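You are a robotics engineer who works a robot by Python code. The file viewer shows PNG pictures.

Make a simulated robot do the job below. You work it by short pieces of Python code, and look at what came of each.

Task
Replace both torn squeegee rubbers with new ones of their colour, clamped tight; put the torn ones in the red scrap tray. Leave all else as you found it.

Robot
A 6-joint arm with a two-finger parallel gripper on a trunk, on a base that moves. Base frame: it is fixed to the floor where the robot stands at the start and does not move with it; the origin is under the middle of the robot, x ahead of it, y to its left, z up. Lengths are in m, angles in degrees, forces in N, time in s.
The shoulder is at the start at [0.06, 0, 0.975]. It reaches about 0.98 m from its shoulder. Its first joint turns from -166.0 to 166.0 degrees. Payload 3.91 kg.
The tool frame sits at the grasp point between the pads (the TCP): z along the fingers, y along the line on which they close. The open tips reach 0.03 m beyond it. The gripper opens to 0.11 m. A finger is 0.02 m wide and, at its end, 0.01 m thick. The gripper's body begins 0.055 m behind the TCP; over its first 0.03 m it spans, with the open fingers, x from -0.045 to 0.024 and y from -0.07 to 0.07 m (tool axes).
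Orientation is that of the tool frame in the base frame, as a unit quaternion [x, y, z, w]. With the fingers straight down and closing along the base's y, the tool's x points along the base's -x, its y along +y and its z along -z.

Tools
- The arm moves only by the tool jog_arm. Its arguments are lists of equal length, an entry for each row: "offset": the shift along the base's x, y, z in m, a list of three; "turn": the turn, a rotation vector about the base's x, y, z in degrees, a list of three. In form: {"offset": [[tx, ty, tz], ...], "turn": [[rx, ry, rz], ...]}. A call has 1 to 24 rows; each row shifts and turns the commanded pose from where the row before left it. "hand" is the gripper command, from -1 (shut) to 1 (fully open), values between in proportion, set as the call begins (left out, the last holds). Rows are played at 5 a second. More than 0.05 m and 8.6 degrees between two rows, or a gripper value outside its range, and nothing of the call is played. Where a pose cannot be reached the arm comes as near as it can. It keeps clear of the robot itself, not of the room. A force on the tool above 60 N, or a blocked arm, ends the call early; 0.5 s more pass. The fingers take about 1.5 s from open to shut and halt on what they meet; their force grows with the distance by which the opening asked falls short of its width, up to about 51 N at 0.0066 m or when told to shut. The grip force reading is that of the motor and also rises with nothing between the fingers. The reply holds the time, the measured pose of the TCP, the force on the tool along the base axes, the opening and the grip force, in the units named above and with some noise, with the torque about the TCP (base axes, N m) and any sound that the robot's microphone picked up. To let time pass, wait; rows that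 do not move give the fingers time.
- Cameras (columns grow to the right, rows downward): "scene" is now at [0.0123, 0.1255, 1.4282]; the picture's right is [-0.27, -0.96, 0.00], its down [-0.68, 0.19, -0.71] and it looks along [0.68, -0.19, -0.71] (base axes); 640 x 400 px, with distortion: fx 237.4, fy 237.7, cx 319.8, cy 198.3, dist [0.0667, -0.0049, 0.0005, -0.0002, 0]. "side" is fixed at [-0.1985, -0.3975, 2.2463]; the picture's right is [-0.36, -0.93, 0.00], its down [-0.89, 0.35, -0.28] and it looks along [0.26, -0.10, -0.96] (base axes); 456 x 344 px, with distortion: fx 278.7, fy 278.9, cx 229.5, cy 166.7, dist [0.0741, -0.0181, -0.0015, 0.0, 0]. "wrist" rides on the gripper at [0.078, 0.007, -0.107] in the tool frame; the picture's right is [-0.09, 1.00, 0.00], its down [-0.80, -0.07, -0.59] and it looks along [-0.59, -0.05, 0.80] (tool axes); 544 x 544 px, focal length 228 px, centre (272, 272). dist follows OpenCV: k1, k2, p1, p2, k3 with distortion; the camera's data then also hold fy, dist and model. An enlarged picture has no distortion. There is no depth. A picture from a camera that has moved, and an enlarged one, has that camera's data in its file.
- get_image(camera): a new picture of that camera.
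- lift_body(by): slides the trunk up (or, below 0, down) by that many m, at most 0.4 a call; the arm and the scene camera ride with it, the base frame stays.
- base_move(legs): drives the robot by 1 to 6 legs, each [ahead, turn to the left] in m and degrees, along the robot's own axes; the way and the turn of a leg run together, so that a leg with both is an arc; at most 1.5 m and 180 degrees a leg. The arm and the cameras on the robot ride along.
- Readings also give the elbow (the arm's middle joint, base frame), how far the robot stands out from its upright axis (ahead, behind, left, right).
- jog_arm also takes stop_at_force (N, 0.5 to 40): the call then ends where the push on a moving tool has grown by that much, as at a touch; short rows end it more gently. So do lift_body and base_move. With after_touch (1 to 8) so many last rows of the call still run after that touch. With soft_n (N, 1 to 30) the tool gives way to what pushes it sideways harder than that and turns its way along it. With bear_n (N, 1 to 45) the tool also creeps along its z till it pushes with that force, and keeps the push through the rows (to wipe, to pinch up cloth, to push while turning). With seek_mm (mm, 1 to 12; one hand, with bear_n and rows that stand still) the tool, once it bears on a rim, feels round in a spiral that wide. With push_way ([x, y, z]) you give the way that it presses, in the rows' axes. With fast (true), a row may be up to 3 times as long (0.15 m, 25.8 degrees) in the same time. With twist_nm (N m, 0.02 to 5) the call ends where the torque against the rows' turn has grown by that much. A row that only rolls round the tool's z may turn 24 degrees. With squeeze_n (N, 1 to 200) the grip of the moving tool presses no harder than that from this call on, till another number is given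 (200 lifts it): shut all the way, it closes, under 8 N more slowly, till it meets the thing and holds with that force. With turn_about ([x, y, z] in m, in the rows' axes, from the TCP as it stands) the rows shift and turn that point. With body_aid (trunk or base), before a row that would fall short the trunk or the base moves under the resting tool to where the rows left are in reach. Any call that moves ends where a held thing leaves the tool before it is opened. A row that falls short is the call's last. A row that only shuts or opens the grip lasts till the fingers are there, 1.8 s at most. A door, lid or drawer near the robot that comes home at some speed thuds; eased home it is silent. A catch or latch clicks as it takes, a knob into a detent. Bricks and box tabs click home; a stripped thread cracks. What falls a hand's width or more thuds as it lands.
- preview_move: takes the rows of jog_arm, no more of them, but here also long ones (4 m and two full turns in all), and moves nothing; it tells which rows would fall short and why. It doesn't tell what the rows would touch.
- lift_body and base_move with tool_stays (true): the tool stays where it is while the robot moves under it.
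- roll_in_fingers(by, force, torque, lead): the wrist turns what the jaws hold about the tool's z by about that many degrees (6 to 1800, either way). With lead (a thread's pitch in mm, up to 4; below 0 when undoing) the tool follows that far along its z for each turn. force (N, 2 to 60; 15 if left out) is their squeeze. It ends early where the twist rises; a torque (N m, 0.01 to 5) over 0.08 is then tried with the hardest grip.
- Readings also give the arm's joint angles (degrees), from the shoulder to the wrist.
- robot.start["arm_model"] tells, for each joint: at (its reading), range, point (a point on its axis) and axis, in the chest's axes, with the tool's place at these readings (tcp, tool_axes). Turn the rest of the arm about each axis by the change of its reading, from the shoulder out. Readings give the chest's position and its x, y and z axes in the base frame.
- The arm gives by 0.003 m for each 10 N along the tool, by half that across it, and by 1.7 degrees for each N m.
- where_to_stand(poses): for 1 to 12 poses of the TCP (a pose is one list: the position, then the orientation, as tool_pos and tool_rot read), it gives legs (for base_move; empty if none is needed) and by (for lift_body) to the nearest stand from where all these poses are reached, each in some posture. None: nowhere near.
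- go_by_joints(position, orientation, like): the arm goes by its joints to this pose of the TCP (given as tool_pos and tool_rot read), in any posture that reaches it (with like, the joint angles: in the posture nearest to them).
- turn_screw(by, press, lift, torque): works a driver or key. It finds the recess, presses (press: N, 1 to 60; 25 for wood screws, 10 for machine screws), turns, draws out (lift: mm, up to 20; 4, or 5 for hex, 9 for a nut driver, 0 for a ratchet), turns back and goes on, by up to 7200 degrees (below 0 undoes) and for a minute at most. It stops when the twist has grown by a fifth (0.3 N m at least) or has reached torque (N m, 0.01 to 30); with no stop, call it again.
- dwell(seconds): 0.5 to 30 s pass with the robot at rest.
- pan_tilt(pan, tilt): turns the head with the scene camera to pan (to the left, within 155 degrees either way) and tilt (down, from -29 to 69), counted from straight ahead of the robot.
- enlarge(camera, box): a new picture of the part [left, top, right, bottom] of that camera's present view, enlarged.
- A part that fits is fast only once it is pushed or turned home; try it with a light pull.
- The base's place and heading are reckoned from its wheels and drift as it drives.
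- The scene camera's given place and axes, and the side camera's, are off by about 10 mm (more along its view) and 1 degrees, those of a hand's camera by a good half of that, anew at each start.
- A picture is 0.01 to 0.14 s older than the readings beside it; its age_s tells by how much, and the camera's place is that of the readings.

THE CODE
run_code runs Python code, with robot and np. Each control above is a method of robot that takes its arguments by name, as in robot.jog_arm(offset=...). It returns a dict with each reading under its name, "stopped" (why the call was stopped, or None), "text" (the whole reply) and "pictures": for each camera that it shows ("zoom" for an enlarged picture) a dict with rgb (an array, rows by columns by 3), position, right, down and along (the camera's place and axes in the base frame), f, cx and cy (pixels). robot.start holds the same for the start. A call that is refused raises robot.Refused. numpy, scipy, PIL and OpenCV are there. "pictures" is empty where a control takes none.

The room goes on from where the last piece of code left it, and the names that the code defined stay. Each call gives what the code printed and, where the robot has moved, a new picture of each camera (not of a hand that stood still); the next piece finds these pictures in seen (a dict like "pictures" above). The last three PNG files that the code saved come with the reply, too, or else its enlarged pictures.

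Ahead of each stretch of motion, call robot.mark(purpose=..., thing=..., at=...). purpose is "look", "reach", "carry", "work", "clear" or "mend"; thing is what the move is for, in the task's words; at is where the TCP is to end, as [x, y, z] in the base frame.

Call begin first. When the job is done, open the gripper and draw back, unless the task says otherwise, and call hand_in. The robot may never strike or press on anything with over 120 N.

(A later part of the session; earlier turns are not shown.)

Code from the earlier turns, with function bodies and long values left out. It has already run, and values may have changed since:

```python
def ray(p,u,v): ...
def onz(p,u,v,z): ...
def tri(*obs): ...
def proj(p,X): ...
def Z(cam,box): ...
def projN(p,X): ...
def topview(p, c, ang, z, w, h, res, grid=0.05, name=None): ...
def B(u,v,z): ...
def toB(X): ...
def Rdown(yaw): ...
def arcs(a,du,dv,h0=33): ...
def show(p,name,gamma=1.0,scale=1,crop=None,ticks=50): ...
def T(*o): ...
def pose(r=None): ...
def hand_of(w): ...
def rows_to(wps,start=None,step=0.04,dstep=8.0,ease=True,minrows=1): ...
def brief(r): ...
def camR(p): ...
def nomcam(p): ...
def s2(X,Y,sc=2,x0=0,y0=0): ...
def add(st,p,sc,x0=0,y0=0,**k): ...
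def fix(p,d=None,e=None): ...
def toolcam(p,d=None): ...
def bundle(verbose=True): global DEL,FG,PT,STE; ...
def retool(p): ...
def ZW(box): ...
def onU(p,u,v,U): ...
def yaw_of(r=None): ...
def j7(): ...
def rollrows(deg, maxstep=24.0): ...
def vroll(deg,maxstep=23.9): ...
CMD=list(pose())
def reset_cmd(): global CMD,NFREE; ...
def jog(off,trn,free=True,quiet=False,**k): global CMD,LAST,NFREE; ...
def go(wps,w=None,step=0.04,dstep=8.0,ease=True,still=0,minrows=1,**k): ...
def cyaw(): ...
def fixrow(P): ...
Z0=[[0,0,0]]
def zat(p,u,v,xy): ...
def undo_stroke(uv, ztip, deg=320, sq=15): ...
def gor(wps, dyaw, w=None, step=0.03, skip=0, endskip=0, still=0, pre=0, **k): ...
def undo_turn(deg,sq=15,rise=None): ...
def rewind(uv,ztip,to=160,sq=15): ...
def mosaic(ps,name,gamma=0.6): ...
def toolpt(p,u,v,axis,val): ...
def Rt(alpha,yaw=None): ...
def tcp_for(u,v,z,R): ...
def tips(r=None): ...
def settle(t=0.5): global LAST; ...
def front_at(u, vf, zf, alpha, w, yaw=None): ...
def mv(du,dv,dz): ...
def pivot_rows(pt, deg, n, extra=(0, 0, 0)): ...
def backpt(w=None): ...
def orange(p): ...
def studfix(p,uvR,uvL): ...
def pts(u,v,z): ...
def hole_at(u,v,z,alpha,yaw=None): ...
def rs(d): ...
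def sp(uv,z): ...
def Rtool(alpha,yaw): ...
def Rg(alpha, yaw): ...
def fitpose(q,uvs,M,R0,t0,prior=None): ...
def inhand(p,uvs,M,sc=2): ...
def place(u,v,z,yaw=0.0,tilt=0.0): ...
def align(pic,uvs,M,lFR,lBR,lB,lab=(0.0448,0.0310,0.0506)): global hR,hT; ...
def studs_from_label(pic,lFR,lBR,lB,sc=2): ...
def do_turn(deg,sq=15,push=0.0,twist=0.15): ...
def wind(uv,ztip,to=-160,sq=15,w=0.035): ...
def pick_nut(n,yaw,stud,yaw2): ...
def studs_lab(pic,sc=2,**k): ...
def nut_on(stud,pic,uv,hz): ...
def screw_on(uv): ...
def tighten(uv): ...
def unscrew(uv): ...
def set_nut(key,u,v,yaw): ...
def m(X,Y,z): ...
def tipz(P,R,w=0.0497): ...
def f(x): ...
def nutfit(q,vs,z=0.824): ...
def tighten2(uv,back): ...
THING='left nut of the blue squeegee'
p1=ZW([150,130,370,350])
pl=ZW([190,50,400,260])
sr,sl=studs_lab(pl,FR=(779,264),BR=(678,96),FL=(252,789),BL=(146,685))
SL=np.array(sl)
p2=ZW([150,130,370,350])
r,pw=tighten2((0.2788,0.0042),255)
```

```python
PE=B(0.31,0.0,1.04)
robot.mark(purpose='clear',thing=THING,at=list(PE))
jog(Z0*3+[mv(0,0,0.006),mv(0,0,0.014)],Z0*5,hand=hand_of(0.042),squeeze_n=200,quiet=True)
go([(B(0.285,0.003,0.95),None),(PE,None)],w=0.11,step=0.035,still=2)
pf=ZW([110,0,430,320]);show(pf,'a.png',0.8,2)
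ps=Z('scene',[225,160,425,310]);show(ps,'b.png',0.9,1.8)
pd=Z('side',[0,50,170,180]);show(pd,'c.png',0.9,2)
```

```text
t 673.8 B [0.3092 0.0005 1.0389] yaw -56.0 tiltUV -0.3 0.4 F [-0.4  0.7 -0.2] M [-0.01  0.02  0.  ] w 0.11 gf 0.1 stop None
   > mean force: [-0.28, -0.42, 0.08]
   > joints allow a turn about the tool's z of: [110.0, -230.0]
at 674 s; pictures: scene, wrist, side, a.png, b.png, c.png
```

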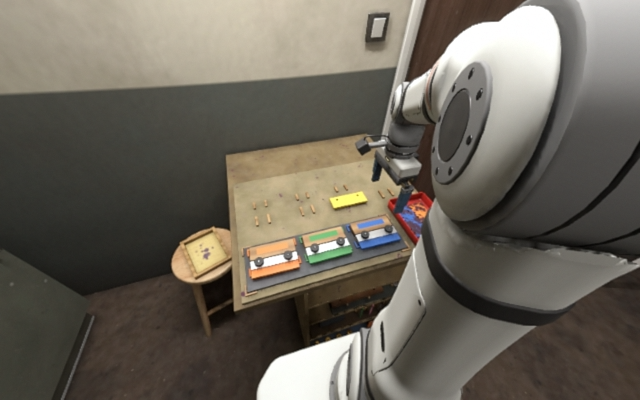

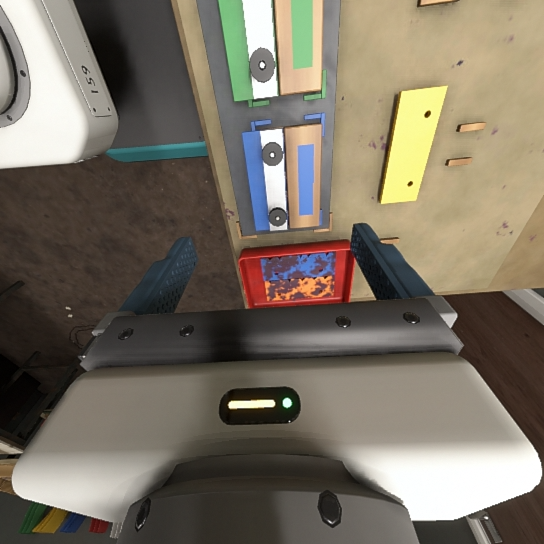

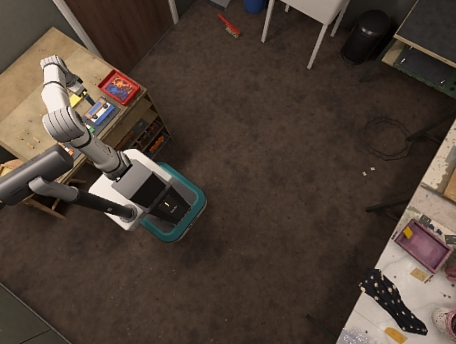

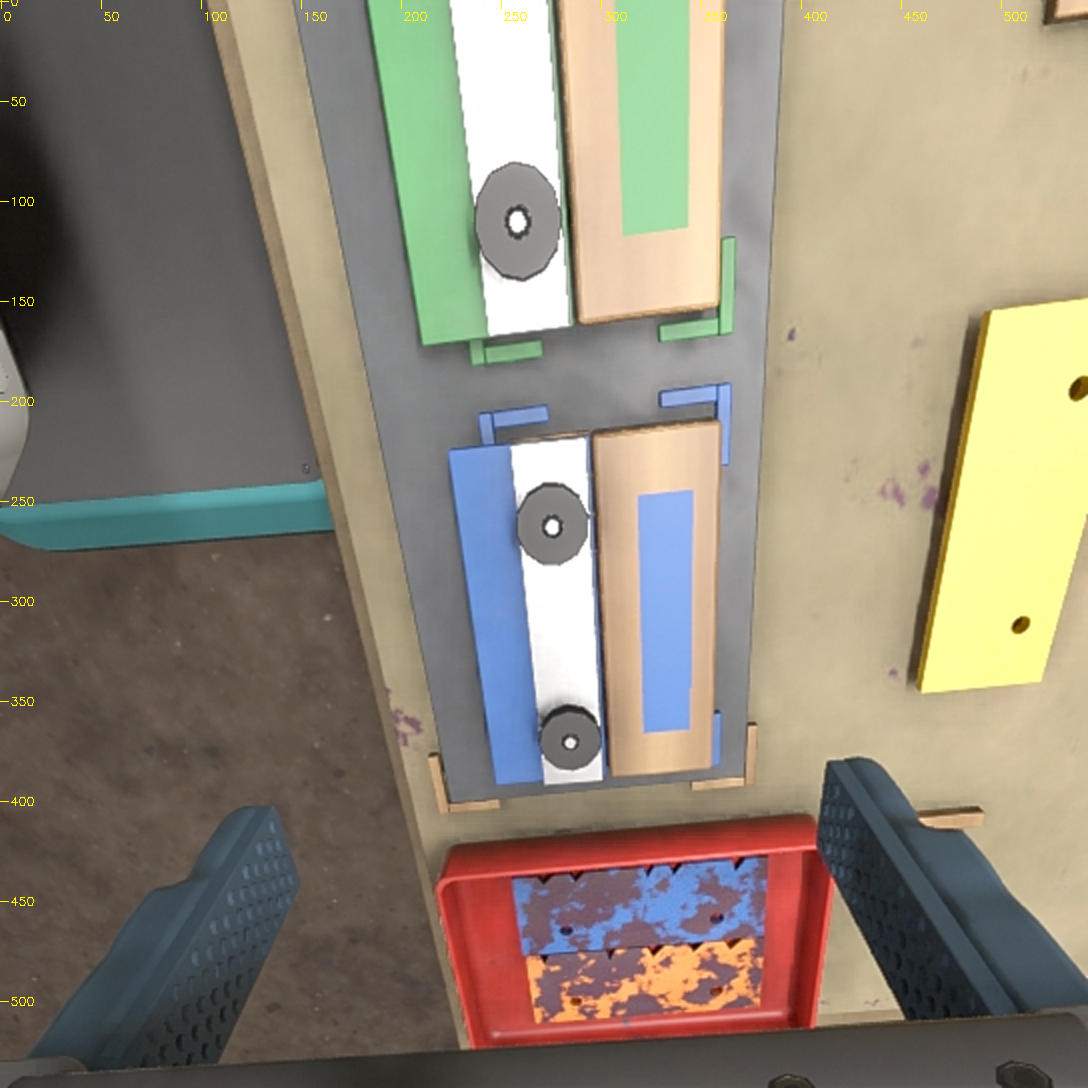

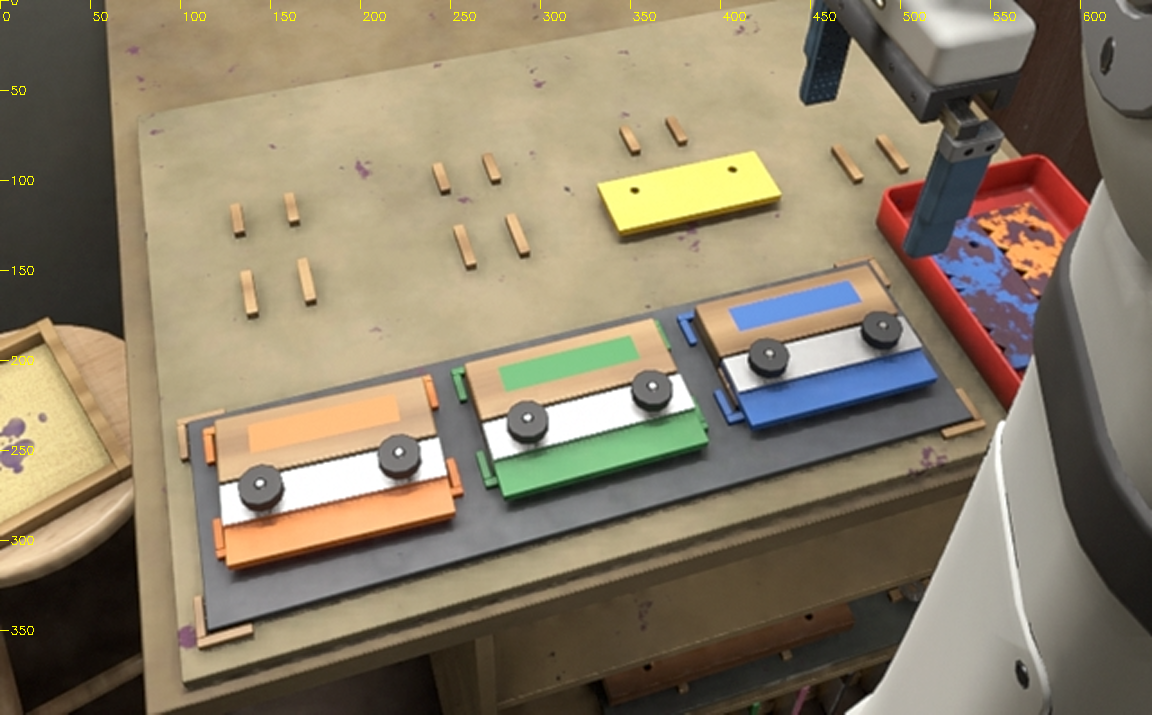

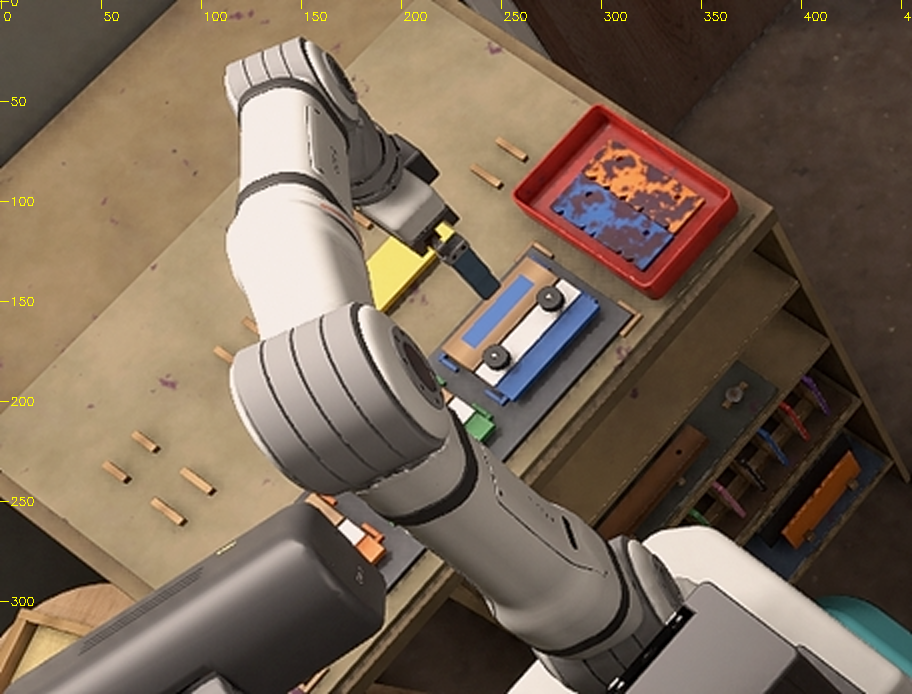

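```python
a=Z('scene',[245,235,310,283]);b=Z('scene',[298,222,363,270]);c=Z('scene',[345,208,410,256])
mosaic([a,b,c],'a.png',0.7)
```

```text
at 674 s; pictures: a.png
```

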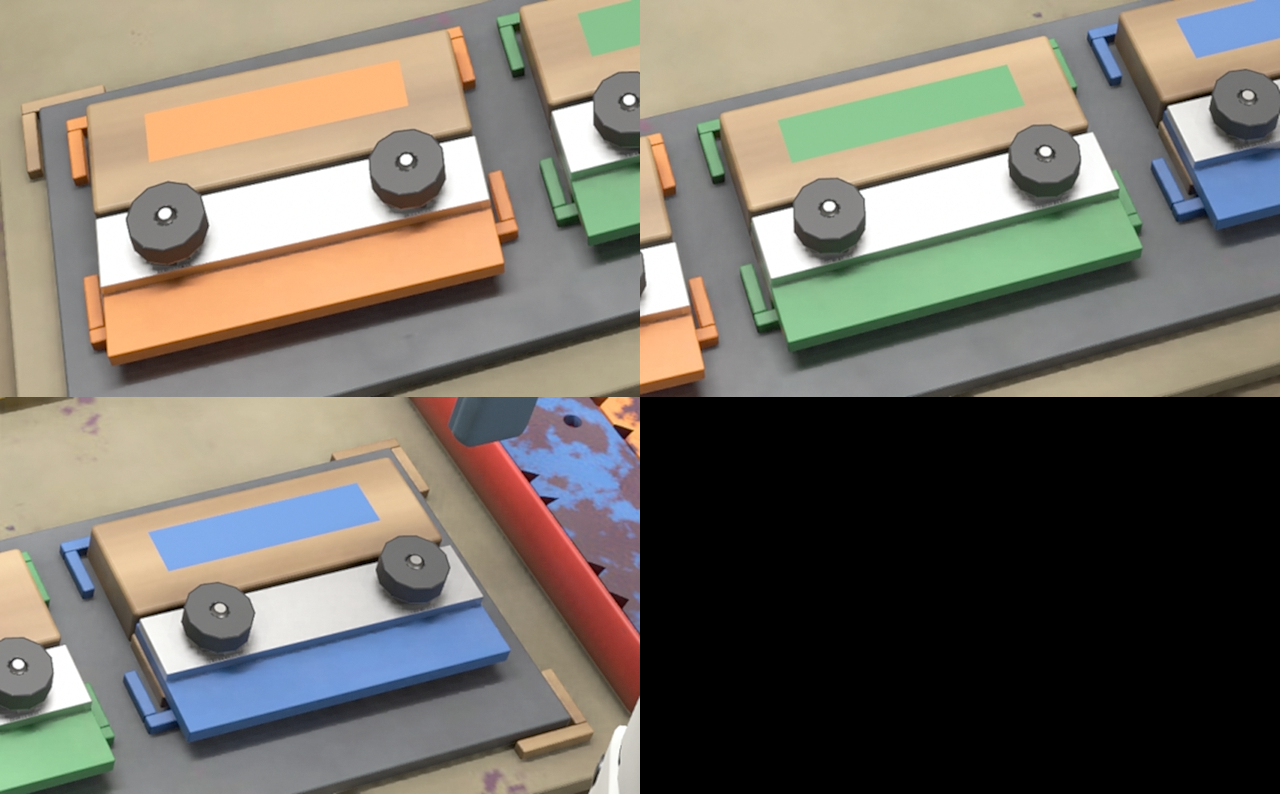

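Request:
hand_in()

```text
Handed in.
```

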